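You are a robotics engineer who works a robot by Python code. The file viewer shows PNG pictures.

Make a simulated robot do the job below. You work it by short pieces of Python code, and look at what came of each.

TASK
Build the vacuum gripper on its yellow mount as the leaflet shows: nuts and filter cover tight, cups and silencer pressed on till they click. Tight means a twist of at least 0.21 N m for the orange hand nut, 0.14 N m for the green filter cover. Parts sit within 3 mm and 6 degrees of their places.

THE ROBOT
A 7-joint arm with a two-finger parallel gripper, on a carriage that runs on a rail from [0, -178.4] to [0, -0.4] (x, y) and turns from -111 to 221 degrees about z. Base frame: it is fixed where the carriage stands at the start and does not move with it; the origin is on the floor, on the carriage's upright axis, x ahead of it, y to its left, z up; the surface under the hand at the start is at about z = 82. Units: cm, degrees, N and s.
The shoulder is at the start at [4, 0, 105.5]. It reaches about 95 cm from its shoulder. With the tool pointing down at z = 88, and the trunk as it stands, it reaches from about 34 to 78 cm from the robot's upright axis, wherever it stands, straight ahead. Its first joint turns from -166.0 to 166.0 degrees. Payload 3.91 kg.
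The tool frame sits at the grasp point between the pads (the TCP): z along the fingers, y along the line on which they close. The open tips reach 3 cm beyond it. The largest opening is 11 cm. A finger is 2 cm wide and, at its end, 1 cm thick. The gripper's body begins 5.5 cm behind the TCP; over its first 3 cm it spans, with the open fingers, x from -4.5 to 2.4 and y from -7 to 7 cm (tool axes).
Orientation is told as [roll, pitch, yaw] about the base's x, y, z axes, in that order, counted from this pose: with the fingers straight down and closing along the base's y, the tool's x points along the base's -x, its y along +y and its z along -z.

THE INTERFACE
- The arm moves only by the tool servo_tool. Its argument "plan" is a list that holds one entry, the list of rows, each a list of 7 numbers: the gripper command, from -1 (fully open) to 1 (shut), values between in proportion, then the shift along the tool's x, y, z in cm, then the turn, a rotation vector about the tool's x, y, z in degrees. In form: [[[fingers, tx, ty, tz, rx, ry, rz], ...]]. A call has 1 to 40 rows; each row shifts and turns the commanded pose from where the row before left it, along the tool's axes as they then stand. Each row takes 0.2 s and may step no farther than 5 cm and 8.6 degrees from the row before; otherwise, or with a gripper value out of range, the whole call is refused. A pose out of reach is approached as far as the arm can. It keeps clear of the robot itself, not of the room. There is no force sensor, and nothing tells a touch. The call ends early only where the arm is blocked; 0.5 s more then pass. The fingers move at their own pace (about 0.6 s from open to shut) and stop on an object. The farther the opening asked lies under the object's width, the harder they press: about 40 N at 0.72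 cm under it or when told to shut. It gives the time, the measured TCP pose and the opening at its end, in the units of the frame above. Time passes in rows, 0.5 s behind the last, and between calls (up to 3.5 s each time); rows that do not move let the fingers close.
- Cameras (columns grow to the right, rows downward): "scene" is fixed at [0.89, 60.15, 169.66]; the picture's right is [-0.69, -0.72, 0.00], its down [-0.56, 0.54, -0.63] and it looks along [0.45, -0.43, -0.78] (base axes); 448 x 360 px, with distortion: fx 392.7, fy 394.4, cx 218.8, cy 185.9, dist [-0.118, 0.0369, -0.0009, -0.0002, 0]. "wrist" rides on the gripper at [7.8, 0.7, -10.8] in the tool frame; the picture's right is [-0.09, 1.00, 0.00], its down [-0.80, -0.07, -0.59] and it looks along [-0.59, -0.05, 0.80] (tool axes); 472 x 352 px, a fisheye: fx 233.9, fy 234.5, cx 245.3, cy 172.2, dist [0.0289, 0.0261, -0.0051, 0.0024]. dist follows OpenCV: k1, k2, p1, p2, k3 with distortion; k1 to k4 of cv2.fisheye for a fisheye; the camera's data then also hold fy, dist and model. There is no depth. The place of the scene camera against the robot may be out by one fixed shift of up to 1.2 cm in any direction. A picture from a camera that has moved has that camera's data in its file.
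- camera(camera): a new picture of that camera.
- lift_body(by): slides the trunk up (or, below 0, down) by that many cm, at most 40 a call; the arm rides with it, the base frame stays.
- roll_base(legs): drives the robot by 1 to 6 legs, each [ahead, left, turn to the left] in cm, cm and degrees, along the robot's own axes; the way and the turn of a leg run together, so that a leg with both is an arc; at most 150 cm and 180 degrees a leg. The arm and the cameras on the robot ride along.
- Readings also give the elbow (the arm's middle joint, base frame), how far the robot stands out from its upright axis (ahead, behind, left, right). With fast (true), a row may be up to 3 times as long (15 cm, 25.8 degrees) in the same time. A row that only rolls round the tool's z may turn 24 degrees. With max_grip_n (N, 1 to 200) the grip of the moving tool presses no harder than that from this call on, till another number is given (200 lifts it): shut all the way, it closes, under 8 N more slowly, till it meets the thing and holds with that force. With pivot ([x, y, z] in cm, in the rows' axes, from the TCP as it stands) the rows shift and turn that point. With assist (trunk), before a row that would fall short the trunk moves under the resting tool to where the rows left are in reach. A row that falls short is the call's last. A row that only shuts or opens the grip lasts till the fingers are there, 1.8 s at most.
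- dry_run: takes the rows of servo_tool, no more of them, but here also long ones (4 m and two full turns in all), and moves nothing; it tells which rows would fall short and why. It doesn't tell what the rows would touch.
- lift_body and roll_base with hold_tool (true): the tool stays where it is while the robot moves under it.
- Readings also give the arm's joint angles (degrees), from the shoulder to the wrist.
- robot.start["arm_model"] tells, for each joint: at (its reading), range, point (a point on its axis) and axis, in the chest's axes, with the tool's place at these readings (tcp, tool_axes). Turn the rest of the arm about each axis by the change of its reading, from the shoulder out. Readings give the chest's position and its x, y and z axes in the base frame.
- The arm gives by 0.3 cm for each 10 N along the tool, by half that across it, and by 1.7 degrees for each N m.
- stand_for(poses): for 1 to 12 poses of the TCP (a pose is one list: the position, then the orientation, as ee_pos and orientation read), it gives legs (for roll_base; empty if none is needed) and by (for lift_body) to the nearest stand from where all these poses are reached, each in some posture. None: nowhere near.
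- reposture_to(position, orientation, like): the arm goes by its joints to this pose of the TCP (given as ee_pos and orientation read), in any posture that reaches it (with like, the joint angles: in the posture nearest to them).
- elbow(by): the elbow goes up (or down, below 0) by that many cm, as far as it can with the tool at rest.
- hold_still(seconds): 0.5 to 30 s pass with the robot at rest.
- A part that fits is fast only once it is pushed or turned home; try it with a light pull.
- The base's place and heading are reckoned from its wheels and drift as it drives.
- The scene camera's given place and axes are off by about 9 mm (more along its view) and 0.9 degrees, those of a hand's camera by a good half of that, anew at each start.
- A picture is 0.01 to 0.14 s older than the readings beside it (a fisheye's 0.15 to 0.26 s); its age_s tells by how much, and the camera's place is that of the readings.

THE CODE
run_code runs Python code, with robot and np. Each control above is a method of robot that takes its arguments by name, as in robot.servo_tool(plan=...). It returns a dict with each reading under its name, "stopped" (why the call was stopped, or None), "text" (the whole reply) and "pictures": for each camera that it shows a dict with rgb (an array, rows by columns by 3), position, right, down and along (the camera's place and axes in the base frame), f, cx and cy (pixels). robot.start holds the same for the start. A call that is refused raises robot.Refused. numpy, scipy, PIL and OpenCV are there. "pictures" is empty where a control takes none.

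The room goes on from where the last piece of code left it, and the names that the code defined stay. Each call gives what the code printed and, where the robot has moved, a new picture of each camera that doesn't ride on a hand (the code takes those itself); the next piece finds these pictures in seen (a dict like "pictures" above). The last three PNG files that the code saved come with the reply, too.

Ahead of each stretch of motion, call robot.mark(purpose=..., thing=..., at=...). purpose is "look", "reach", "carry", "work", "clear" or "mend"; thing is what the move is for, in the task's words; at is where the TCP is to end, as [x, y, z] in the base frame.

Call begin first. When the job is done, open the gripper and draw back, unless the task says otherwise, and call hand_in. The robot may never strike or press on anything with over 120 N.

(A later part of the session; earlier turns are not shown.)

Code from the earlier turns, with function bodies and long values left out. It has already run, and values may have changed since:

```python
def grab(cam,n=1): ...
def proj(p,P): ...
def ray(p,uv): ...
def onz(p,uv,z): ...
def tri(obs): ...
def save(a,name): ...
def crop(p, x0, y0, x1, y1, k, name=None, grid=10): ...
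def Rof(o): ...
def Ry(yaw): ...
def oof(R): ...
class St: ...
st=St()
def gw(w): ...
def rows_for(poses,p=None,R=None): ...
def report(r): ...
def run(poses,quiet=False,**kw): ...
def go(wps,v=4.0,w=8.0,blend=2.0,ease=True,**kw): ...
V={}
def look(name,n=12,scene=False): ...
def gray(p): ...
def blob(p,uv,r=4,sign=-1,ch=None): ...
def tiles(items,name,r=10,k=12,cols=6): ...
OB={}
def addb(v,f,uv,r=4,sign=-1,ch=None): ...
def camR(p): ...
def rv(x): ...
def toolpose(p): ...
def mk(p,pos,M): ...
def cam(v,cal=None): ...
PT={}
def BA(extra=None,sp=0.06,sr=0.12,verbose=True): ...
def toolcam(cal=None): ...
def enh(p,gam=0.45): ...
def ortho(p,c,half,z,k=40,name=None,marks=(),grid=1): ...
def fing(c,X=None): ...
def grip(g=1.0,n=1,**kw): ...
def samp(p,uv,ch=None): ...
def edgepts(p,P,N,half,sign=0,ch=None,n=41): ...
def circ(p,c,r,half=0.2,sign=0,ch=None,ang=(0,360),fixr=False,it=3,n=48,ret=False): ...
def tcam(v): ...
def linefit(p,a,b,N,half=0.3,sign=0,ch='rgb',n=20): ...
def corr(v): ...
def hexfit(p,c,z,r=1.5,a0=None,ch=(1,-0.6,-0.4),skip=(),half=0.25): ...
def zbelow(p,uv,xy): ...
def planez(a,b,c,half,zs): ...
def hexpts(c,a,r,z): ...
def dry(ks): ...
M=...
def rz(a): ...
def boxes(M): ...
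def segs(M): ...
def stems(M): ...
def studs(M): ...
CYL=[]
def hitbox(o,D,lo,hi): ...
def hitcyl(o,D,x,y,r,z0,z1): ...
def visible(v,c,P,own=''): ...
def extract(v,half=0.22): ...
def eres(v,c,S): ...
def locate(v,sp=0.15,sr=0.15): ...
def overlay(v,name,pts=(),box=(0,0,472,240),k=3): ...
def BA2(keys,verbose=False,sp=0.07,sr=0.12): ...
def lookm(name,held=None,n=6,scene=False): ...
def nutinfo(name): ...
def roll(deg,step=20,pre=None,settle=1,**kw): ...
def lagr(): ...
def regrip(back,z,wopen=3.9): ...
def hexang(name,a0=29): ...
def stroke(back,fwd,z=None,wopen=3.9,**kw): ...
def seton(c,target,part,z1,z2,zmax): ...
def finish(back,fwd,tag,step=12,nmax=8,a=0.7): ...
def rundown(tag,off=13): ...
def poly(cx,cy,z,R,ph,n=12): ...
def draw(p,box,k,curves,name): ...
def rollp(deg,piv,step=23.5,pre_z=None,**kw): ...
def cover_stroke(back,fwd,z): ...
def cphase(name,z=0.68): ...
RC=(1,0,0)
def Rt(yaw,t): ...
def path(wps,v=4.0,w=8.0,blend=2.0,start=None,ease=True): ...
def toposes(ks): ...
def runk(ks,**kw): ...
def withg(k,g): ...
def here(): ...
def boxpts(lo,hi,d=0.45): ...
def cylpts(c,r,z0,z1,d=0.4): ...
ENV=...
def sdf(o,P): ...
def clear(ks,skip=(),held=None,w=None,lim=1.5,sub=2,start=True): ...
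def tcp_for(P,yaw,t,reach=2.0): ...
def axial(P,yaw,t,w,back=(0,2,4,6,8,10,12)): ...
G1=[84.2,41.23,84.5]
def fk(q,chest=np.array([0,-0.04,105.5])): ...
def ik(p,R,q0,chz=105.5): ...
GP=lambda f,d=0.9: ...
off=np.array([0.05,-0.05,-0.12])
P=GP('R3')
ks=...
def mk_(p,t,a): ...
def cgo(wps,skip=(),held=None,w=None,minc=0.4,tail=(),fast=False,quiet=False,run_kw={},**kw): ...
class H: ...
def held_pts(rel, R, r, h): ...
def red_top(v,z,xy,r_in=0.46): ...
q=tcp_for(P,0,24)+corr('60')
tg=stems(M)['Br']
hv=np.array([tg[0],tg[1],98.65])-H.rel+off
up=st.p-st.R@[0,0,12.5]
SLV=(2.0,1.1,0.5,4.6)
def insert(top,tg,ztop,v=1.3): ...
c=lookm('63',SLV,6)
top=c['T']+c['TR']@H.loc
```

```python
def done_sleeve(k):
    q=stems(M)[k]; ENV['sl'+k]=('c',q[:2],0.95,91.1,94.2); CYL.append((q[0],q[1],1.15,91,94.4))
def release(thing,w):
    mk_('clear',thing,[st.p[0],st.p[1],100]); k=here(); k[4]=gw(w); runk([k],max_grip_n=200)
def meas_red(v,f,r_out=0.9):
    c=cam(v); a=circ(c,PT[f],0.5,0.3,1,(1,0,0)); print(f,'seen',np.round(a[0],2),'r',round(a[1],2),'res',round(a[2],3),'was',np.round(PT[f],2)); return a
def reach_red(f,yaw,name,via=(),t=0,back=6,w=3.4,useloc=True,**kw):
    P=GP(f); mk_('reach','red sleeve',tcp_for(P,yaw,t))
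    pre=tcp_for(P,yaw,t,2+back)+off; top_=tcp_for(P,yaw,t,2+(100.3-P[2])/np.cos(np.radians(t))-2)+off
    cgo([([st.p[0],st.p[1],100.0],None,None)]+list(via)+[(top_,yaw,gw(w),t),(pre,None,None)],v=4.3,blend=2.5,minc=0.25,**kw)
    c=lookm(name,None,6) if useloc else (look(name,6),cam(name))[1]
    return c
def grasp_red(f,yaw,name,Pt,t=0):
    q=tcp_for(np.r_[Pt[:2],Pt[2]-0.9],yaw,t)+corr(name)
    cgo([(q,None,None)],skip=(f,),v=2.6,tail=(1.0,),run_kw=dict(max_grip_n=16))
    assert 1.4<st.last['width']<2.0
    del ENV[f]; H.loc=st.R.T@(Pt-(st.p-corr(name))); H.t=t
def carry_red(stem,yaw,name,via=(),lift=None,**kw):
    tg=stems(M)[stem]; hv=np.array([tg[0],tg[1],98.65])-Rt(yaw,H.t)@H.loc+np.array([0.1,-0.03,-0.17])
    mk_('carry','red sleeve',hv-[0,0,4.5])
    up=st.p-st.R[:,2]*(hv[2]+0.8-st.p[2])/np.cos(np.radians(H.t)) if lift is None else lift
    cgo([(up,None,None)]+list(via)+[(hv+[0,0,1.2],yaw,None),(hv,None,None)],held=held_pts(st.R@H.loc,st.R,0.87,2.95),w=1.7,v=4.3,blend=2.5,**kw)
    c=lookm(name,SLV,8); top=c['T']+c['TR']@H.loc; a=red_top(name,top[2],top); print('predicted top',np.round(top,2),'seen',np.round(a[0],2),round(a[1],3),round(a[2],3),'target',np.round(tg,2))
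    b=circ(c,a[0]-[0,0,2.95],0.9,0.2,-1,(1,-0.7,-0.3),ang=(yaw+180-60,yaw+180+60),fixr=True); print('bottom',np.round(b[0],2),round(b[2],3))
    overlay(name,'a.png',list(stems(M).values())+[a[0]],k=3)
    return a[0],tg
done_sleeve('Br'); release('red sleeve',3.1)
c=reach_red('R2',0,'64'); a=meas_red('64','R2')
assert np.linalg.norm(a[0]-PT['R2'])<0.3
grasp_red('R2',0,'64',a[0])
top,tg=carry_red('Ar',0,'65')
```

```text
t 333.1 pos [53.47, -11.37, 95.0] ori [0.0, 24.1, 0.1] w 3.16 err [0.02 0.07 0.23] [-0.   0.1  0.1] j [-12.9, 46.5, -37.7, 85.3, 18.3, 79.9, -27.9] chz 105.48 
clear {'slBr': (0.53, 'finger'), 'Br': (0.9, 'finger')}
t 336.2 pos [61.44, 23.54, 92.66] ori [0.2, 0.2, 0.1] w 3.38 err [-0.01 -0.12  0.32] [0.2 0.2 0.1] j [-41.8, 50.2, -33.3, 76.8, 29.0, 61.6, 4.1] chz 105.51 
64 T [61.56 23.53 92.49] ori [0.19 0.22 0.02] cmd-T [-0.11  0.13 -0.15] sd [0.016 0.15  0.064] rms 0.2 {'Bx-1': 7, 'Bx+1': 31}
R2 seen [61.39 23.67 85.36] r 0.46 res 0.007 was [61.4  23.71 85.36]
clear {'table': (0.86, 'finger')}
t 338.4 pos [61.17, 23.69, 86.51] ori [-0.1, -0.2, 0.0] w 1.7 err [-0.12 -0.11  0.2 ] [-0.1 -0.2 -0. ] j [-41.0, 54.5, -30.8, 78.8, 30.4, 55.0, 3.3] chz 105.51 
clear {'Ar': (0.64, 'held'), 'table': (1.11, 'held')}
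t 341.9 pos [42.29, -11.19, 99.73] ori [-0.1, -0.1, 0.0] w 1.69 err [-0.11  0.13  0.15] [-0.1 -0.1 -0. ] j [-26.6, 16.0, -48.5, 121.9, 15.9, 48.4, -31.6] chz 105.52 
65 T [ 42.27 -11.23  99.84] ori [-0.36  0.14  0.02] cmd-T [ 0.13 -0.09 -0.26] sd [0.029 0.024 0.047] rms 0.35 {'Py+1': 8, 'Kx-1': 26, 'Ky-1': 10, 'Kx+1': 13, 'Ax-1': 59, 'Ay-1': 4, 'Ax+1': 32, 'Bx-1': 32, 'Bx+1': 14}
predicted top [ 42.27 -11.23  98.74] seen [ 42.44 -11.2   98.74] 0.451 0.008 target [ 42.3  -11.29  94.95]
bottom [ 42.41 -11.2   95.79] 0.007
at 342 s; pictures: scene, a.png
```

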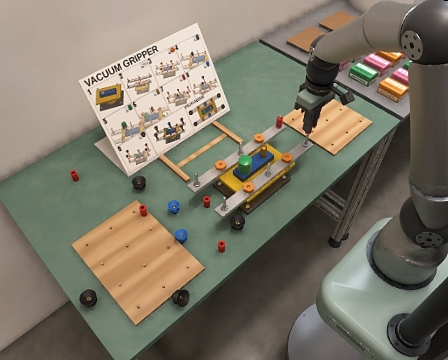

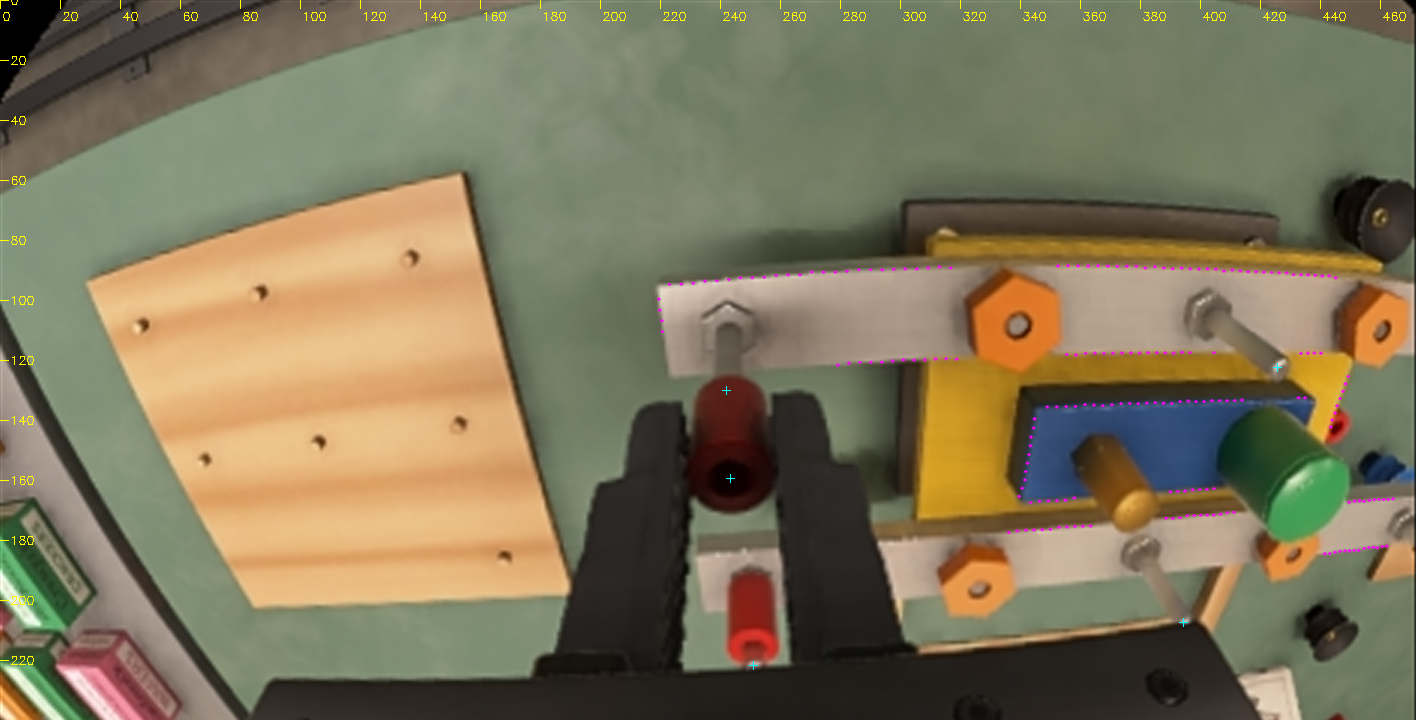

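```python
c=cam('65'); print(hexfit(c,tg,91.1,0.7,0,ch=(0.33,0.33,0.33),half=0.15))
top=np.array([42.39,-11.2,98.8]); tg=np.array([42.28,-11.32,94.95])
def seat_red(top,tg,name):
    insert(top,tg,94.12,1.0)
    c=lookm(name,SLV,5); tp=c['T']+c['TR']@H.loc; a=red_top(name,tp[2],tg); print('top now',np.round(a[0],2),round(a[1],3),round(a[2],3))
    return c
seat_red(top,tg,'66')
tiles([(v,enh(V[v],0.6),(243,146)) for v in ('65','66')],'b.png',r=34,k=6,cols=2)
```

```text
(array([ 42.23, -11.29,  91.1 ]), 49.9, 0.726, 0.033)
t 343.5 pos [42.44, -11.49, 95.19] ori [0.0, 0.1, 0.0] w 1.7 err [ 0.15 -0.05  0.29] [0.  0.1 0. ] j [-21.7, 21.3, -44.1, 124.2, 22.1, 42.3, -37.2] chz 105.36 
66 T [ 42.22 -11.36  95.39] ori [-0.03  0.04  0.1 ] cmd-T [ 0.07 -0.08 -0.49] sd [0.031 0.037 0.066] rms 0.36 {'Kx-1': 24, 'Ky-1': 7, 'Kx+1': 3, 'Ax-1': 48, 'Ax+1': 24, 'Bx-1': 3}
top now [ 41.97 -11.28  94.29] 0.488 0.01
at 344 s; pictures: scene, b.png
```

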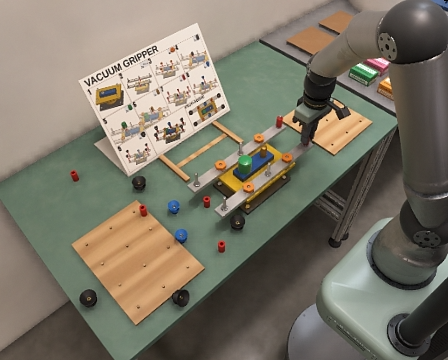

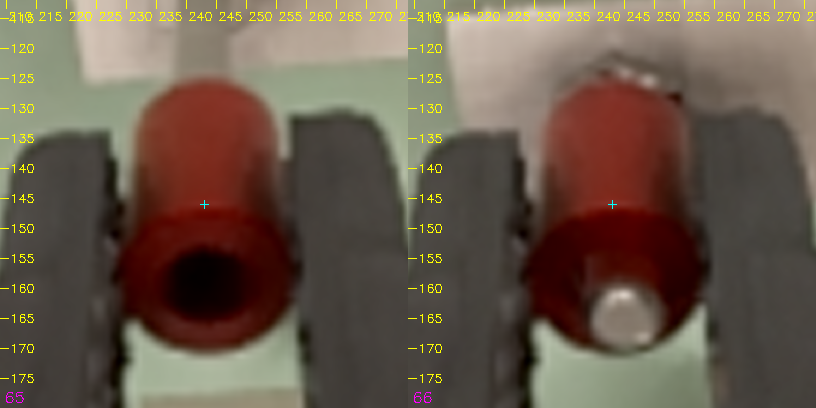

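```python
done_sleeve('Ar'); release('red sleeve',3.1)
c=reach_red('R5',0,'67',useloc=False); a=meas_red('67','R5'); print(corr('67'))
assert np.linalg.norm(a[0]-PT['R5'])<0.35
grasp_red('R5',0,'67',a[0])
top,tg=carry_red('Bm',0,'68')
crop(V['67'],130,0,472,240,3,'b.png',20)
```

```text
t 344.1 pos [42.43, -11.48, 95.04] ori [0.0, 0.0, 0.0] w 3.1 err [ 0.14 -0.04  0.14] [0. 0. 0.] j [-21.6, 21.4, -44.0, 124.3, 22.3, 42.1, -37.3] chz 105.35 
clear {'slAr': (0.45, 'finger'), 'Ar': (1.0, 'finger')}
t 347.9 pos [59.63, 33.89, 93.29] ori [0.0, -0.2, -0.2] w 3.36 err [-0.06 -0.08  0.15] [-0.  -0.2 -0.2] j [-48.2, 53.6, -31.9, 68.0, 27.7, 65.6, 15.9] chz 105.33 
R5 seen [59.55 34.02 86.16] r 0.45 res 0.006 was [59.64 34.02 86.16]
[ 0.083943    0.11220188 -0.11966691]
clear {'boardL': (0.99, 'finger')}
t 350.3 pos [59.69, 34.01, 87.37] ori [0.0, -0.2, -0.2] w 1.72 err [ 0.05 -0.12  0.23] [-0.  -0.2 -0.2] j [-48.1, 58.2, -31.1, 69.2, 30.3, 60.3, 14.6] chz 105.32 
clear {'Bm': (0.64, 'held'), 'boardL': (1.35, 'held')}
t 353.3 pos [52.64, 4.53, 99.73] ori [0.0, -0.2, -0.2] w 1.72 err [-0.07 -0.07  0.15] [-0.  -0.2 -0.2] j [-37.0, 27.3, -40.5, 105.3, 21.3, 55.0, -12.5] chz 105.49 
68 T [52.56  4.52 99.74] ori [-0.15 -0.21 -0.17] cmd-T [ 0.15  0.08 -0.16] sd [0.025 0.024 0.019] rms 0.47 {'Py-1': 21, 'Py+1': 21, 'Ky-1': 7, 'Kx+1': 17, 'Ax-1': 13, 'Bx-1': 87, 'Bx+1': 51, 'By+1': 4}
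predicted top [52.57  4.52 98.64] seen [52.54  4.56 98.64] 0.456 0.009 target [52.61  4.63 94.95]
bottom [52.53  4.56 95.69] 0.006
at 353 s; pictures: scene, a.png, b.png
```

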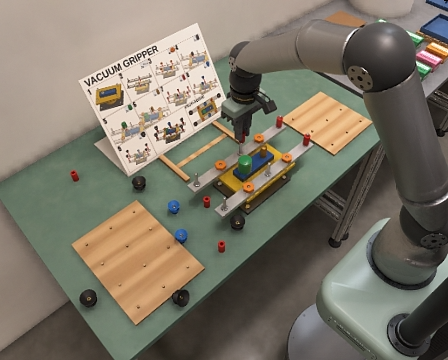

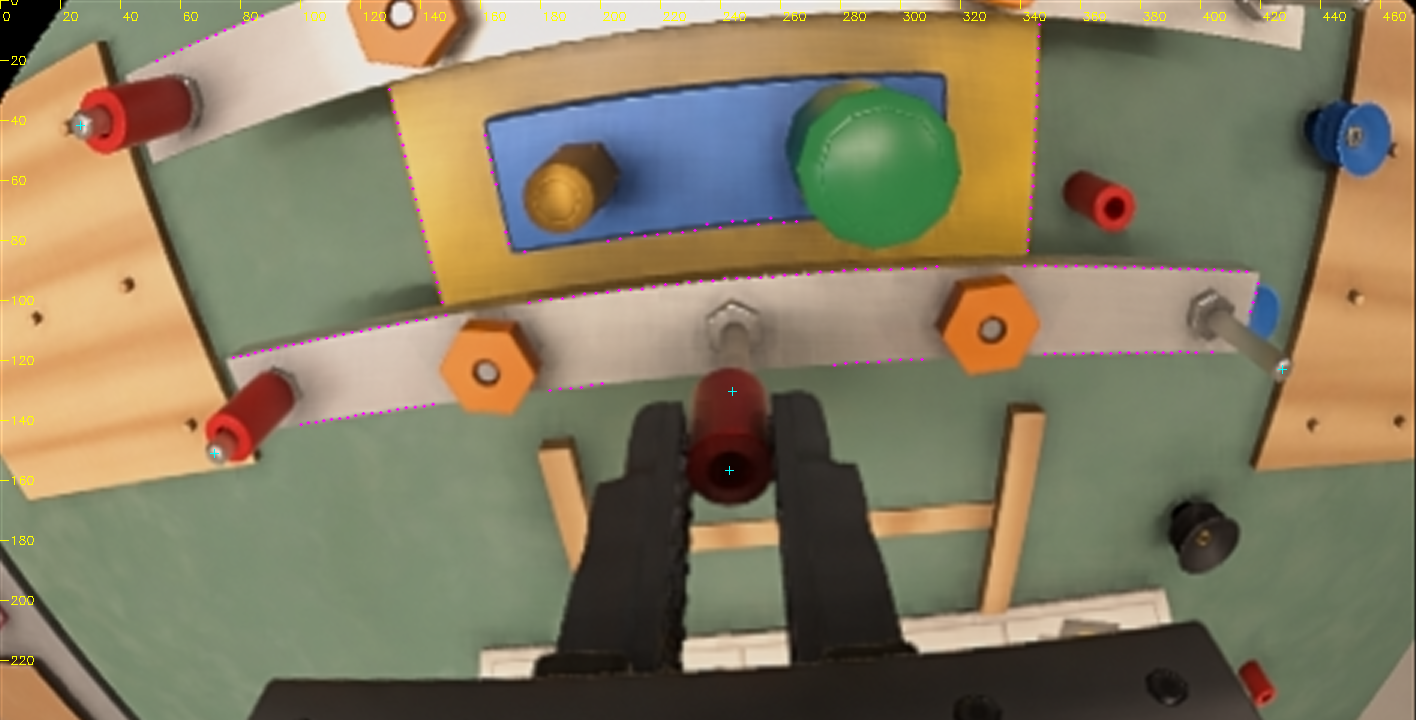

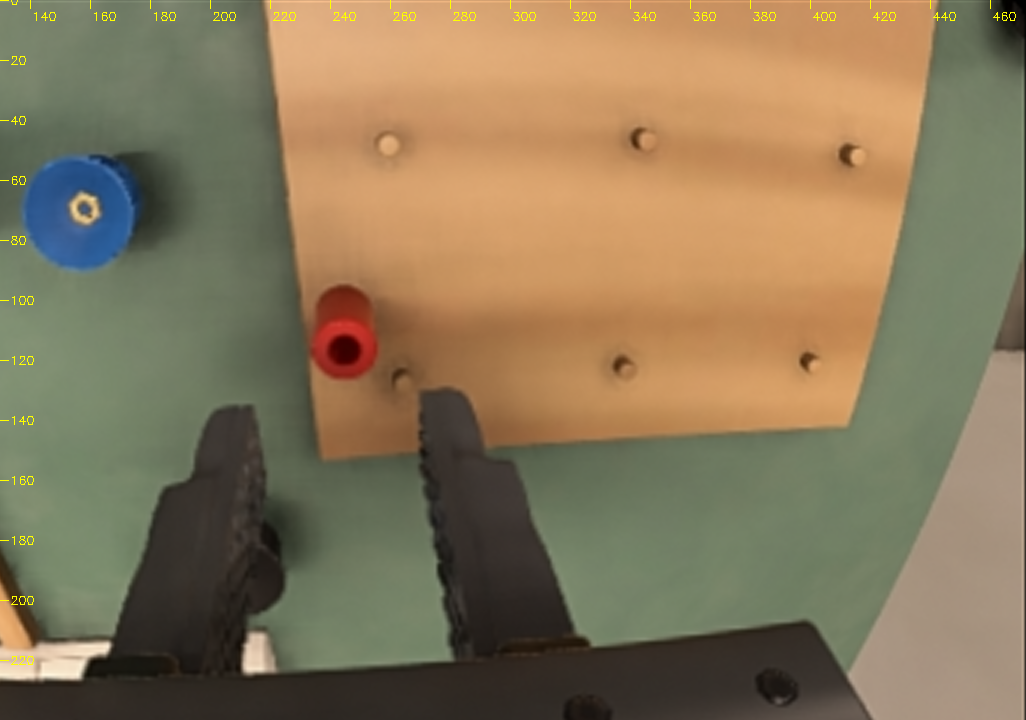

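```python
c=seat_red(top,tg+[0,0.03,0],'69')
assert abs(st.last['ee_pos'][2]-st.p[2])<0.6
done_sleeve('Bm'); release('red sleeve',3.1)
c=reach_red('R6',80,'70',useloc=False); a=meas_red('70','R6'); print(corr('70'))
assert np.linalg.norm(a[0]-PT['R6'])<0.35
grasp_red('R6',80,'70',a[0])
top,tg=carry_red('Am',140,'71')
tiles([(v,enh(V[v],0.6),(243,146)) for v in ('69','71')],'b.png',r=34,k=6,cols=2)
```

```text
t 354.9 pos [52.78, 4.58, 95.35] ori [0.0, -0.2, -0.2] w 1.72 err [-0.01 -0.12  0.29] [-0.  -0.2 -0.2] j [-34.6, 31.2, -37.5, 107.2, 24.4, 49.6, -14.8] chz 105.49 
69 T [52.74  4.65 95.34] ori [-0.18 -0.17 -0.24] cmd-T [ 0.05  0.05 -0.27] sd [0.016 0.017 0.017] rms 0.51 {'Py-1': 21, 'Py+1': 21, 'Ky-1': 4, 'Kx+1': 16, 'Bx-1': 73, 'Bx+1': 40, 'By+1': 4}
top now [52.76  4.67 94.24] 0.593 0.017
t 355.5 pos [52.77, 4.58, 95.33] ori [0.0, -0.2, -0.2] w 3.1 err [-0.02 -0.12  0.27] [-0.  -0.2 -0.2] j [-34.6, 31.2, -37.5, 107.2, 24.4, 49.6, -14.8] chz 105.49 
clear {'slBm': (0.54, 'finger'), 'Bm': (0.91, 'finger')}
t 359.0 pos [37.79, 26.0, 92.62] ori [0.0, 0.0, 79.7] w 3.41 err [ 0.04 -0.03  0.24] [ 0.   0.  -0.3] j [-53.4, 22.8, -18.4, 120.7, 11.3, 38.0, -52.3] chz 105.51 
R6 seen [37.58 25.98 85.4 ] r 0.46 res 0.007 was [37.7  26.08 85.4 ]
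[ 0.09152781  0.06492773 -0.32570169]
clear {'table': (0.72, 'finger'), 'barA': (1.09, 'body'), 'hAl': (1.26, 'body')}
t 361.5 pos [37.64, 26.05, 86.4] ori [0.0, 0.0, 79.7] w 1.63 err [-0.03  0.01  0.23] [ 0.   0.  -0.3] j [-50.0, 30.2, -14.5, 122.0, 14.6, 29.3, -55.2] chz 105.51 
clear {'Am': (0.64, 'held'), 'table': (1.02, 'held')}
t 364.6 pos [42.39, 4.47, 99.95] ori [-0.1, 0.2, 139.7] w 1.62 err [-0.02 -0.21  0.37] [-0.05 -0.22 -0.3 ] j [-26.5, 9.9, -21.3, 124.2, 4.7, 46.4, -137.5] chz 105.62 
71 T [42.38  4.71 99.85] ori [-5.0000e-02  4.1000e-01  1.3995e+02] cmd-T [ 0.03 -0.03 -0.27] sd [0.026 0.028 0.025] rms 0.84 {'Py-1': 6, 'Py+1': 12, 'Kx-1': 24, 'Ky-1': 9, 'Kx+1': 24, 'Ax-1': 33, 'Bx+1': 34, 'By+1': 3}
predicted top [42.39  4.7  98.75] seen [42.25  4.74 98.75] 0.465 0.011 target [42.31  4.71 94.95]
bottom [42.3   4.72 95.8 ] 0.011
at 365 s; pictures: scene, a.png, b.png
```

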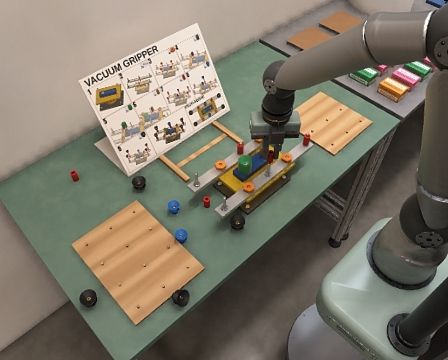

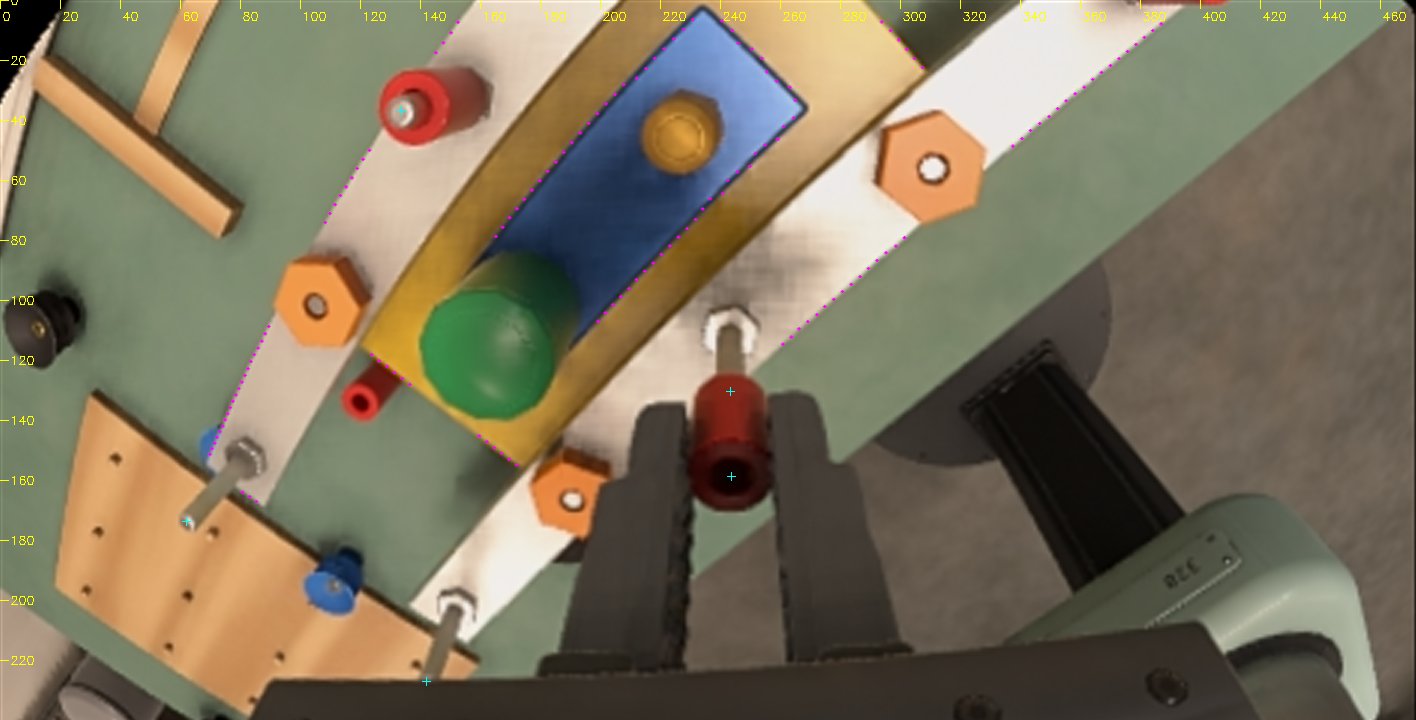

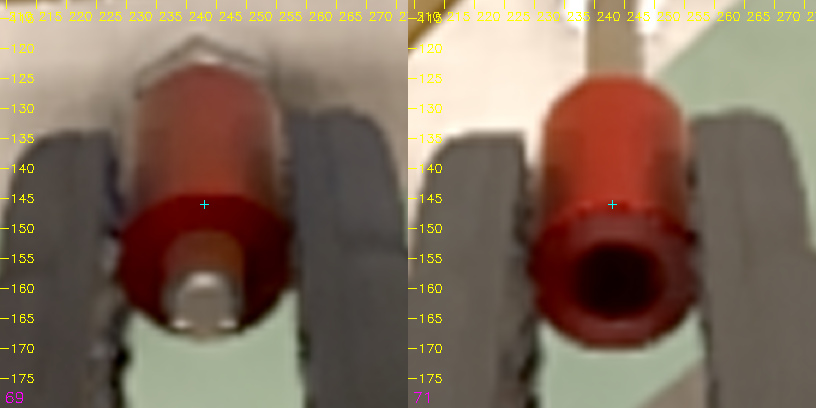

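```python
c=seat_red(np.array([42.33,4.70,98.82]),np.array([42.29,4.74,94.95]),'72')
tiles([(v,enh(V[v],0.6),(243,146)) for v in ('72',)],'b.png',r=34,k=5,cols=1)
assert abs(st.last['ee_pos'][2]-st.p[2])<0.7
done_sleeve('Am'); release('red sleeve',3.1)
c=reach_red('R4',180,'73',t=12,back=5,w=3.2)
for nm,P_ in [('Bl',stems(M)['Bl']),('Al',stems(M)['Al']),('R4',PT['R4'])]: print(nm,np.round(c['TR'].T@(P_-c['T']),2))
overlay('73','a.png',list(stems(M).values())+[PT['R4']],k=3)
```

```text
t 366.2 pos [42.32, 4.68, 95.13] ori [0.1, 0.3, 140.1] w 1.62 err [-0.05 -0.04  0.25] [-0.27 -0.17  0.1 ] j [-27.0, 15.5, -22.4, 126.9, 9.1, 39.0, -141.8] chz 105.57 
72 T [42.32  4.83 95.2 ] ori [ -0.     0.33 140.22] cmd-T [ 0.05 -0.11 -0.32] sd [0.014 0.018 0.023] rms 0.96 {'Py-1': 5, 'Py+1': 4, 'Kx-1': 24, 'Ky-1': 8, 'Kx+1': 22, 'Ax-1': 29, 'Bx+1': 29, 'By+1': 3}
top now [42.25  4.63 94.1 ] 0.33 0.019
t 366.7 pos [42.33, 4.68, 95.13] ori [0.1, 0.3, 140.1] w 3.11 err [-0.04 -0.04  0.25] [-0.27 -0.17  0.1 ] j [-27.0, 15.5, -22.4, 126.9, 9.1, 39.0, -141.8] chz 105.46 
clear {'slAm': (0.55, 'finger'), 'barB': (0.62, 'finger'), 'cover': (0.97, 'finger'), 'Am': (0.98, 'finger'), 'Al': (1.05, 'box')}
t 369.4 pos [49.19, 19.36, 91.47] ori [0.1, 12.2, 179.9] w 3.11 err [ 0.12 -0.01  0.25] [-0.1  -0.2  -0.12] j [-34.5, 26.9, -11.0, 116.3, -0.6, 26.2, -154.3] chz 105.5 
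73 T [49.2  19.36 91.33] ori [1.3000e-01 1.2320e+01 1.7983e+02] cmd-T [-0.13  0.   -0.11] sd [0.015 0.009 0.024] rms 0.54 {'Kx+1': 16, 'Ky+1': 6, 'Ax-1': 6, 'Bx-1': 37, 'By+1': 4}
Bl [ 4.2  -1.27 -2.79]
Al [-5.95 -1.32 -5.01]
R4 [-0.02 -0.07  6.07]
at 369 s; pictures: scene, b.png, a.png
```

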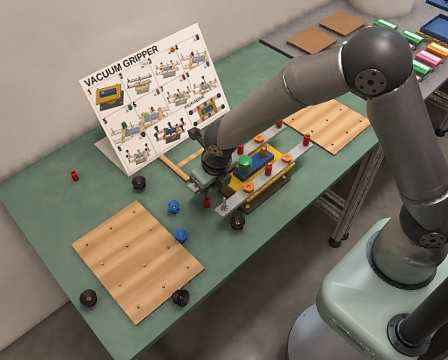

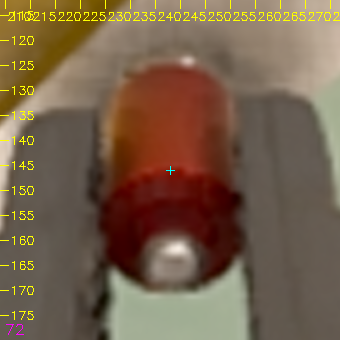

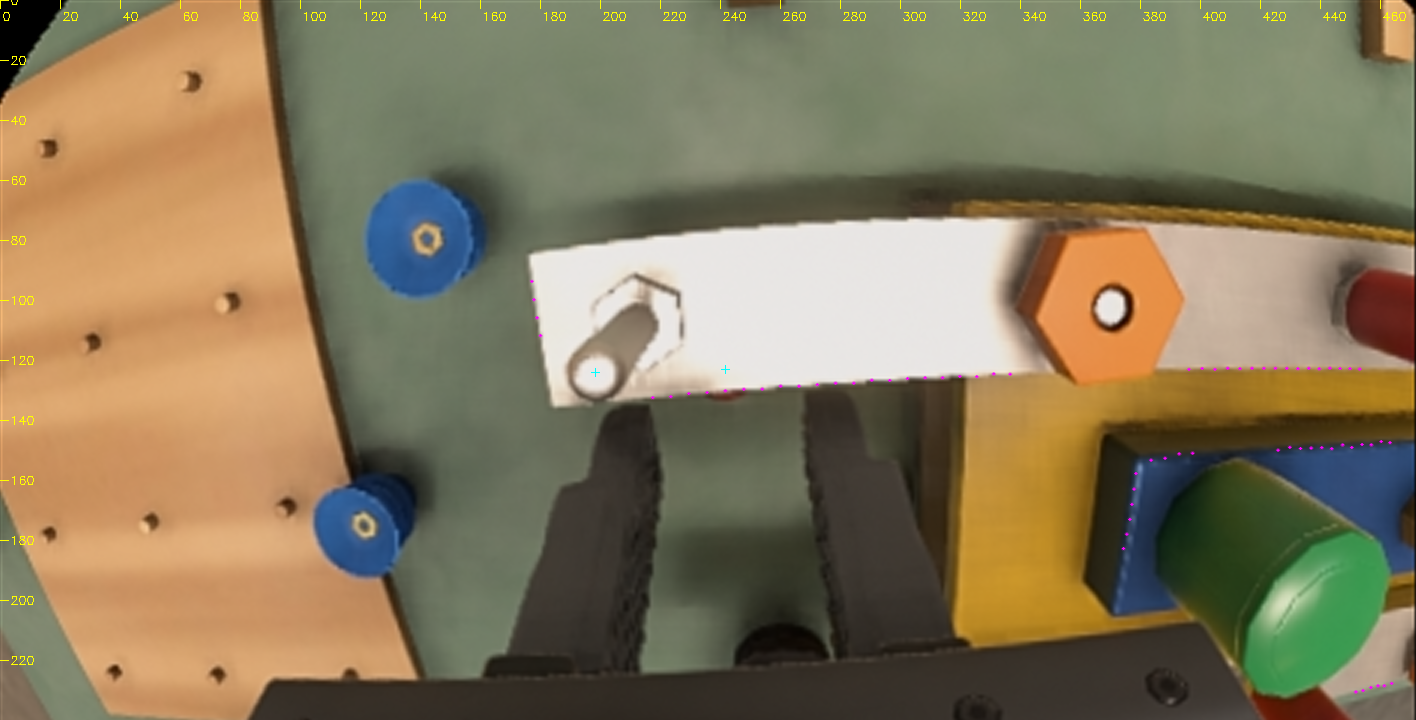

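```python
for stem,yaw in [('Al',150),('Al',165),('Al',180),('Al',196),('Bl',150),('Bl',220)]:
    tg=stems(M)[stem]; Pp=np.array([tg[0],tg[1],93.25])
    ks=[np.r_[47,19.4,101,180,0,12],np.r_[tcp_for(G1,196,60,14)+[0,0,6],196,0,60],np.r_[tcp_for(G1,196,60),196,0,60],np.r_[tcp_for(G1,196,60,8)+[0,0,10],196,0,60],np.r_[tcp_for(Pp,yaw,60)+[0,0,6],yaw,0,60],np.r_[tcp_for(Pp,yaw,60),yaw,0,60]]
    r=robot.dry_run(plan=[rows_for(toposes(ks))])
    print(stem,yaw,r['text'][:200],ik(ks[-1][:3],Rt(yaw,60),np.array([-30,20,0,120,0,-20,-150.])),clear([withg(ks[-1],gw(3.1))],skip=(stem,'h'+stem),start=False))
```

```text
Al 150 every row is in reach (array([-115.,   67.,  -76.,  132.,   12.,   17., -103.]), 0.0) {'barA': (1.3, 'finger')}
Al 165 every row is in reach (array([-115.,   60.,  -74.,  140.,   30.,   -4., -130.]), 0.0) {'barA': (1.3, 'finger')}
Al 180 would fall short: row 6 (row 6: joint 4 at its end (1 is at the shoulder); short by 5.1 cm and 0.0 degrees; the last pose is in reach with the trunk moved by 5.0 cm; with assist the robot looks for a  (array([ -89.,   30.,  -45.,  147.,   46.,  -38., -172.]), 0.2) {'barA': (1.3, 'finger')}
Al 196 would fall short: row 5, 6 (row 5: joint 4 at its end (1 is at the shoulder); short by 3.2 cm and 0.0 degrees; the last pose is in reach with the trunk moved by -15.0 cm; with assist the robot looks f (array([ -80.,   26.,  -43.,  147.,   21.,  -36., -168.]), 2.71) {'barA': (1.3, 'finger')}
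Bl 150 every row is in reach (array([ -97.,   68.,  -73.,  119.,   11.,   14., -108.]), 0.0) {'Al': (0.4, 'body'), 'barB': (1.3, 'finger')}
Bl 220 every row is in reach (array([ -18.,   27.,   -5.,  136.,  -34.,  -46., -167.]), 0.0) {'Al': (0.76, 'body'), 'barB': (1.3, 'finger'), 'cover': (1.32, 'body')}
at 369 s; pictures: scene
```

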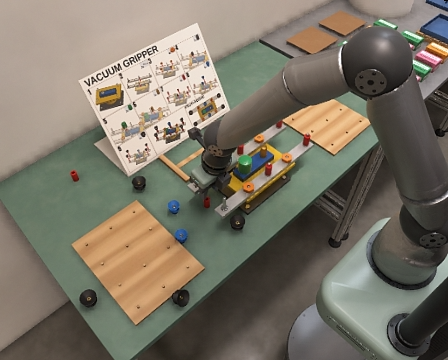

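```python
grasp_red('R4',180,'73',PT['R4'],t=12)
top,tg=carry_red('Bl',180,'74',minc=0.3)
```

```text
clear {'barA': (0.6, 'box'), 'barB': (0.64, 'finger'), 'ns4': (0.66, 'body'), 'table': (0.75, 'finger'), 'Al': (0.77, 'box'), 'hAl': (1.08, 'box'), 'Bl': (1.18, 'body'), 'hBl': (1.27, 'body')}
t 371.6 pos [50.06, 19.39, 86.5] ori [0.1, 12.2, 179.9] w 1.7 err [ 0.13 -0.03  0.16] [-0.1  -0.2  -0.12] j [-32.6, 33.4, -9.2, 115.4, -0.5, 20.5, -154.1] chz 105.5 
clear {'Bl': (0.64, 'held'), 'Al': (0.79, 'box'), 'barB': (0.79, 'finger'), 'table': (1.06, 'held'), 'hAl': (1.23, 'box'), 'barA': (1.41, 'box')}
t 373.4 pos [52.44, 20.43, 99.81] ori [0.0, 12.2, 179.9] w 1.7 err [ 0.05 -0.17  0.27] [-0.  -0.2 -0.1] j [-31.6, 22.6, -8.3, 105.9, -2.9, 40.6, -153.6] chz 105.5 
74 T [52.45 20.64 99.89] ori [9.0000e-02 1.2320e+01 1.7994e+02] cmd-T [-0.06 -0.04 -0.35] sd [0.038 0.032 0.09 ] rms 0.33 {'Py-1': 12, 'Ky-1': 4, 'Kx+1': 27, 'Ky+1': 10, 'Ax-1': 12, 'Ax+1': 17, 'Bx-1': 26}
predicted top [52.87 20.64 98.84] seen [52.8  20.59 98.84] 0.419 0.028 target [52.71 20.63 94.95]
bottom [52.88 20.59 95.89] 0.006
at 373 s; pictures: scene, a.png
```

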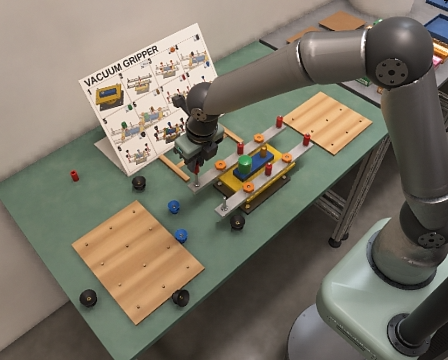

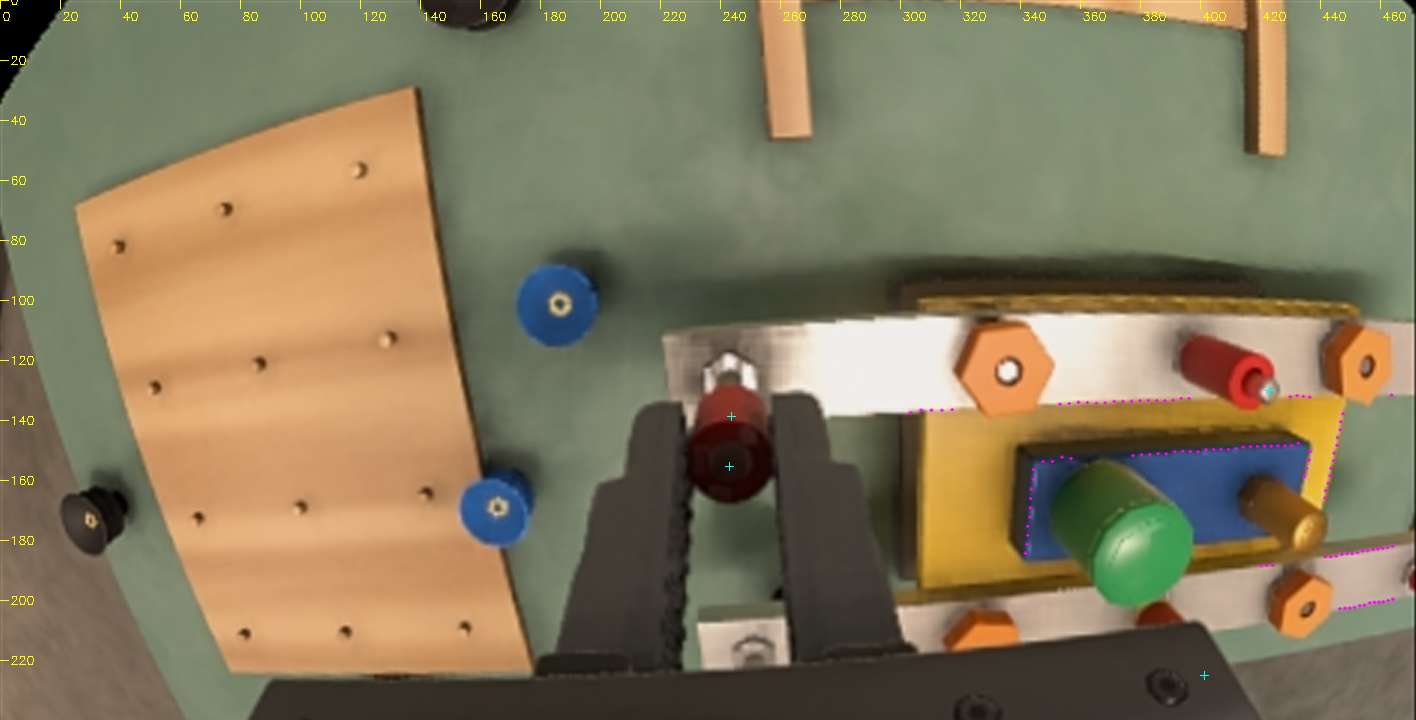

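```python
c=seat_red(np.array([52.86,20.60,98.84]),np.array([52.70,20.65,94.95]),'75')
tiles([(v,enh(V[v],0.6),(243,146)) for v in ('75',)],'b.png',r=34,k=5,cols=1)
assert abs(st.last['ee_pos'][2]-st.p[2])<0.7
done_sleeve('Bl'); release('red sleeve',3.1)
OB[('68','R1')]=blob(V['68'],(421.7,231),2.5,-1,RC); print(OB[('68','R1')],tri([(cam(v),OB[(v,'R1')]) for v in ('S0','68')]))
print(tri([(cam('S0'),(88.3,298.3)),(cam('74'),(30.3,173.3))]))
G1=GP('R1')
wp=[([st.p[0]-1,st.p[1],100.0],None,None,12),([64,31,102],192,gw(4),38),(tcp_for(G1,196,60,9)+[0,0,1.5],196,gw(4),60)]
ks=path(wp,v=4.3,blend=3); print(clear(ks,start=False))
dry(ks+[np.r_[tcp_for(G1,196,60),196,0,60]])
```

```text
t 375.1 pos [52.32, 20.5, 95.13] ori [-0.1, 12.3, 179.9] w 1.7 err [ 0.09 -0.15  0.31] [ 0.1  -0.3  -0.08] j [-32.5, 26.7, -9.2, 108.4, -1.9, 34.1, -153.8] chz 105.48 
75 T [52.33 20.68 95.2 ] ori [4.0000e-02 1.2370e+01 1.7992e+02] cmd-T [-0.1  -0.03 -0.38] sd [0.034 0.046 0.084] rms 0.4 {'Kx-1': 5, 'Kx+1': 27, 'Ky+1': 3, 'Ax+1': 7, 'Bx-1': 22}
top now [52.77 20.61 94.14] 0.571 0.02
t 375.7 pos [52.21, 20.5, 94.91] ori [-0.3, 11.9, 179.7] w 3.08 err [-0.02 -0.15  0.09] [ 0.29  0.1  -0.24] j [-31.9, 26.8, -8.7, 108.4, -1.4, 34.1, -154.3] chz 105.46 
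[422.07566209 232.77072964] (array([84.30116956, 41.204113  , 85.29774462]), [array([-0., -0.]), array([ 0., -0.])])
(array([48.34878987, 58.39496537, 84.83546979]), [array([-0.3, -0.1]), array([0.4, 0.2])])
{'slBl': (0.58, 'finger'), 'Bl': (0.92, 'finger')}
every row is in reach
at 376 s; pictures: scene, b.png
```

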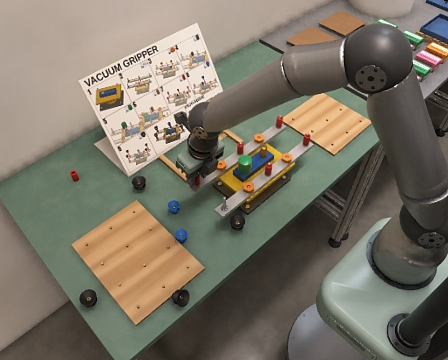

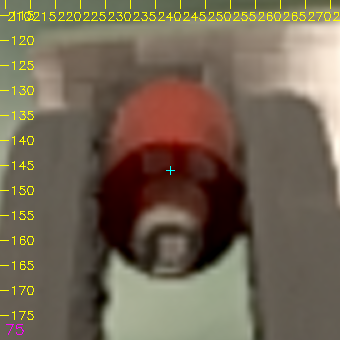

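```python
mk_('reach','red sleeve',tcp_for(G1,196,60))
wp[-1]=(tcp_for(G1,196,60,7)+[0,0,1.0],196,gw(4),60)
cgo(wp,v=4.3,blend=3)
look('76',8,True); c=cam('76'); print(corr('76'),oof(c['TR']),oof(st.R))
a=meas_red('76','R1')
crop(V['76'],0,0,472,240,3,'a.png',20)
```

```text
clear {'slBl': (0.58, 'finger'), 'Bl': (0.98, 'finger')}
t 378.6 pos [78.39, 39.53, 89.25] ori [0.3, 60.1, -163.7] w 4.0 err [ 0.02 -0.03  0.25] [-0.12 -0.14  0.04] j [-46.8, 69.0, -32.1, 62.4, -11.7, -3.5, -134.0] chz 105.43 
[ 0.11099697 -0.19934527 -0.09664081] [   0.2230237    60.05605331 -163.81770932] [   0.   60. -164.]
R1 seen [83.66 41.21 85.4 ] r 0.44 res 0.007 was [84.2  41.23 85.4 ]
at 379 s; pictures: scene, a.png
```

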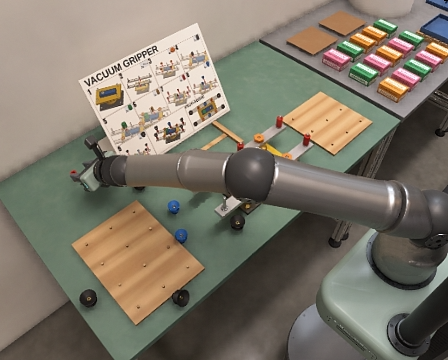

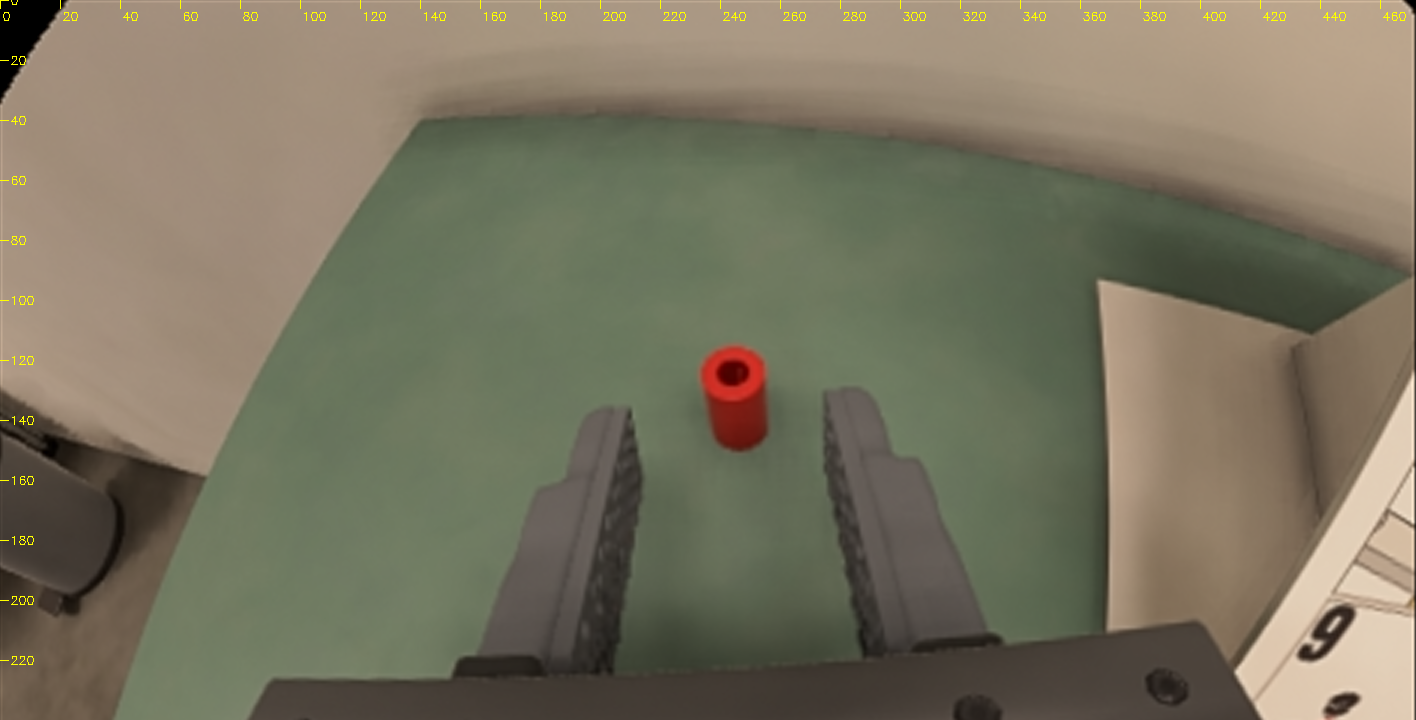

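```python
def settle(): st.last=robot.hold_still(seconds=0.5)
settle(); look('77',10); c=cam('77'); report(st.last); print(corr('77'))
for z in (85.4,85.0):
    p0=onz(c,(244.3,124.5),z)[0]
    print(z,circ(c,p0,0.46,0.2,1,(1,0,0)),circ(c,p0,0.9,0.2,-1,(1,-0.7,-0.3),ang=(-80,110)),circ(c,p0-[0,0,2.95],0.9,0.25,-1,(1,-0.7,-0.3),ang=(140,250),fixr=True))
c=cam('67'); p0=np.array([59.55,34.02,86.16]); print('ref',circ(c,p0,0.46,0.2,1,(1,0,0)),circ(c,p0,0.9,0.2,-1,(1,-0.7,-0.3),ang=(-100,100)),circ(c,p0-[0,0,2.95],0.9,0.25,-1,(1,-0.7,-0.3),ang=(120,240),fixr=True))
c=cam('64'); p0=np.array([61.39,23.67,85.36]); print('ref',circ(c,p0,0.46,0.2,1,(1,0,0)),circ(c,p0,0.9,0.2,-1,(1,-0.7,-0.3),ang=(-100,100)),circ(c,p0-[0,0,2.95],0.9,0.25,-1,(1,-0.7,-0.3),ang=(120,240),fixr=True))
c=cam('77'); print('table corner',onz(c,(140.5,40),82.45))
```

```text
t 379.1 pos [78.39, 39.52, 89.21] ori [0.2, 60.1, -163.8] w 4.0 err [ 0.02 -0.04  0.21] [-0.07 -0.12  0.03] j [-46.9, 69.1, -32.2, 62.4, -11.6, -3.6, -134.0] chz 105.43 
[ 0.12280135 -0.19187308 -0.06051221]
85.4 (array([83.46944573, 41.17127794, 85.4       ]), 0.43425219757959965, 0.006441671016239214) (array([83.46235604, 41.16677424, 85.4       ]), 0.8693806584222613, 0.0070725609091747965) (array([83.54598342, 41.20289877, 82.45      ]), 0.9, 0.007670402343086247)
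85.0 (array([83.73162042, 41.26365103, 85.        ]), 0.44510339586554154, 0.006811742875734467) (array([83.72501824, 41.26097465, 85.        ]), 0.8927556481013977, 0.008111969945065078) (array([83.74122311, 41.27353185, 82.05      ]), 0.9, 0.007358851427037183)
ref (array([59.55175854, 34.01535926, 86.16      ]), 0.4525625860135117, 0.007110191091289575) (array([59.50657791, 34.01267978, 86.16      ]), 0.9175791461580065, 0.0063405981467768435) (array([59.6262685 , 34.02783033, 83.21      ]), 0.9, 0.015370338206530165)
ref (array([61.39387955, 23.67190101, 85.36      ]), 0.4546132851860807, 0.008414570052102138) (array([61.39544118, 23.6699145 , 85.36      ]), 0.8945315716716287, 0.006209233228207933) (array([61.42717229, 23.67967226, 82.41      ]), 0.9, 0.01018232515327)
table corner [[99.03518704 61.43036483 82.45      ]]
at 379 s; pictures: scene
```

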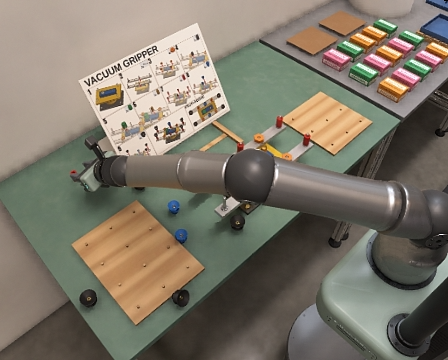

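```python
Pt=np.array([83.67,41.24,85.1])
q=tcp_for(Pt-[0,0,0.8],196,60,1.6)+corr('77'); print(q)
ks=path([(q-Rt(196,60)@[0,0,2.5],None,None),(q,None,None)],v=2.0,blend=1); dry(ks)
ks.append(withg(ks[-1],1.0)); runk(ks,max_grip_n=20)
look('78',8); t=tcam('78'); H.loc=st.R.T@(Pt-(st.p-corr('77'))); H.t=60; print(H.loc)
c=cam('78'); top=c['T']+c['TR']@H.loc; print(top,circ(c,top,0.455,0.25,1,(1,0,0)),circ(c,top-[0,0,2.95],0.9,0.25,-1,(1,-0.7,-0.3),ang=(140,250),fixr=True))
crop(enh(V['78'],0.7),190,90,300,200,7,'a.png',10)
```

```text
[82.46083808 40.66619259 85.03948779]
every row is in reach
t 381.6 pos [82.3, 40.62, 85.12] ori [0.3, 59.9, -163.9] w 1.7 err [-0.16 -0.05  0.08] [-0.17  0.05 -0.16] j [-39.8, 79.7, -27.8, 42.6, -13.4, 4.1, -134.2] chz 105.43 
[6.92820323e-01 2.22361669e-15 1.20000000e+00]
[83.55666176 41.12017438 85.07221463] (array([83.59982569, 41.07715342, 85.07221463]), 0.45375633891945255, 0.0059708040599614765) (array([83.62463966, 41.09091545, 82.12221463]), 0.9, 0.004728505710161313)
at 382 s; pictures: scene, a.png
```

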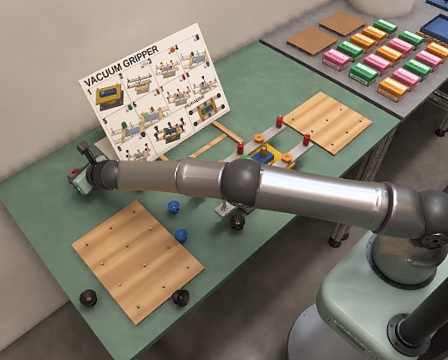

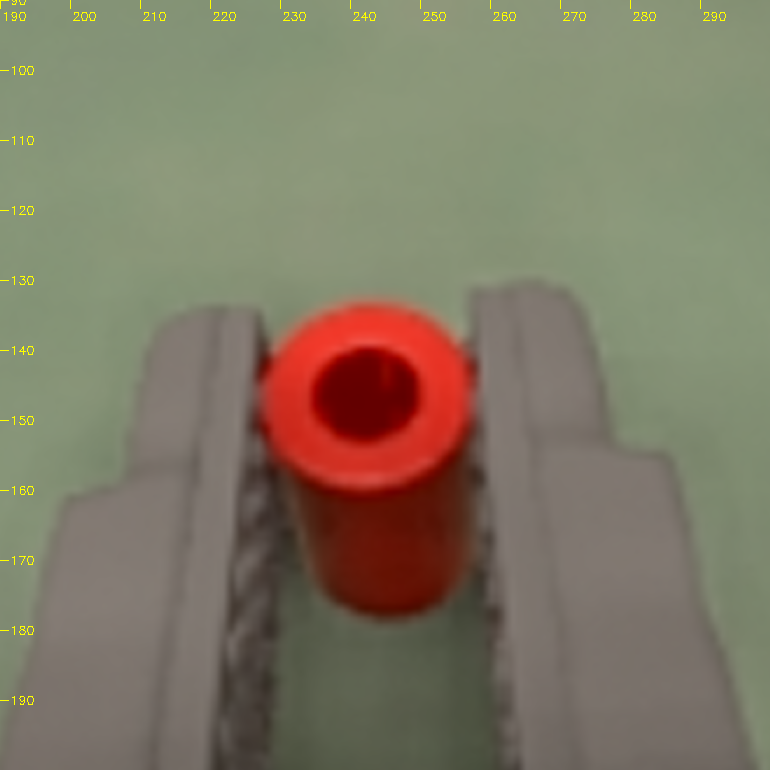

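```python
del ENV['R1']
H.loc=c['TR'].T@(np.array([83.6,41.08,85.07])-c['T'])
tg=stems(M)['Al']; YW=155
hv=np.array([tg[0],tg[1],94.95+2.9+2.95])-Rt(YW,60)@H.loc+np.array([-0.25,0.1,-0.4])
mk_('carry','red sleeve',hv-[0,0,6.7])
wp=[(st.p+[-0.8,-0.2,4.5],None,None),([68,37,98],185,None),(hv+[1.5,1.5,1.8],YW,None),(hv,None,None)]
dry(path(wp+[(hv-[0,0,7],None,None)],v=4.3,blend=2.5))
cgo(wp,held=held_pts(st.R@H.loc,st.R,0.87,2.95),w=1.7,v=4.3,blend=2.5)
settle()
SL2=(2.6,1.1,0.3,3.6)
c=lookm('79',SL2,8); top=c['T']+c['TR']@H.loc; a=circ(c,top,0.455,0.25,1,(1,0,0)); b=circ(c,top-[0,0,2.95],0.9,0.25,-1,(1,-0.7,-0.3),ang=(YW-60,YW+60),fixr=True); print(top,a,b,tg)
overlay('79','a.png',list(stems(M).values())+[a[0]],k=3)
crop(enh(V['79'],0.7),200,120,290,225,7,'b.png',10)
```

```text
every row is in reach
clear {'table': (1.03, 'held')}
t 386.4 pos [40.78, 21.43, 100.55] ori [0.6, 60.1, 155.4] w 1.7 err [-0.03 -0.02  0.15] [-0.31  0.03 -0.12] j [-54.8, 17.6, -0.4, 133.8, -83.2, 59.0, -33.5] chz 105.45 
79 T [ 40.51  21.32 100.62] ori [  0.51  60.12 155.4 ] cmd-T [ 0.3   0.14 -0.22] sd [0.06  0.046 0.09 ] rms 1.09 {'Py-1': 12, 'Kx-1': 5, 'Ky-1': 4, 'Kx+1': 9, 'Ky+1': 9, 'Ax+1': 8, 'Bx-1': 5}
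[ 41.76984237  20.67334037 100.61924355] (array([ 41.7548951 ,  20.67525259, 100.61924355]), 0.4506223708487817, 0.0060857504664718065) (array([41.78636259, 20.67906083, 97.66924355]), 0.9, 0.004845233373247992) [42.3199681  20.70990829 94.95      ]
at 387 s; pictures: scene, a.png, b.png
```

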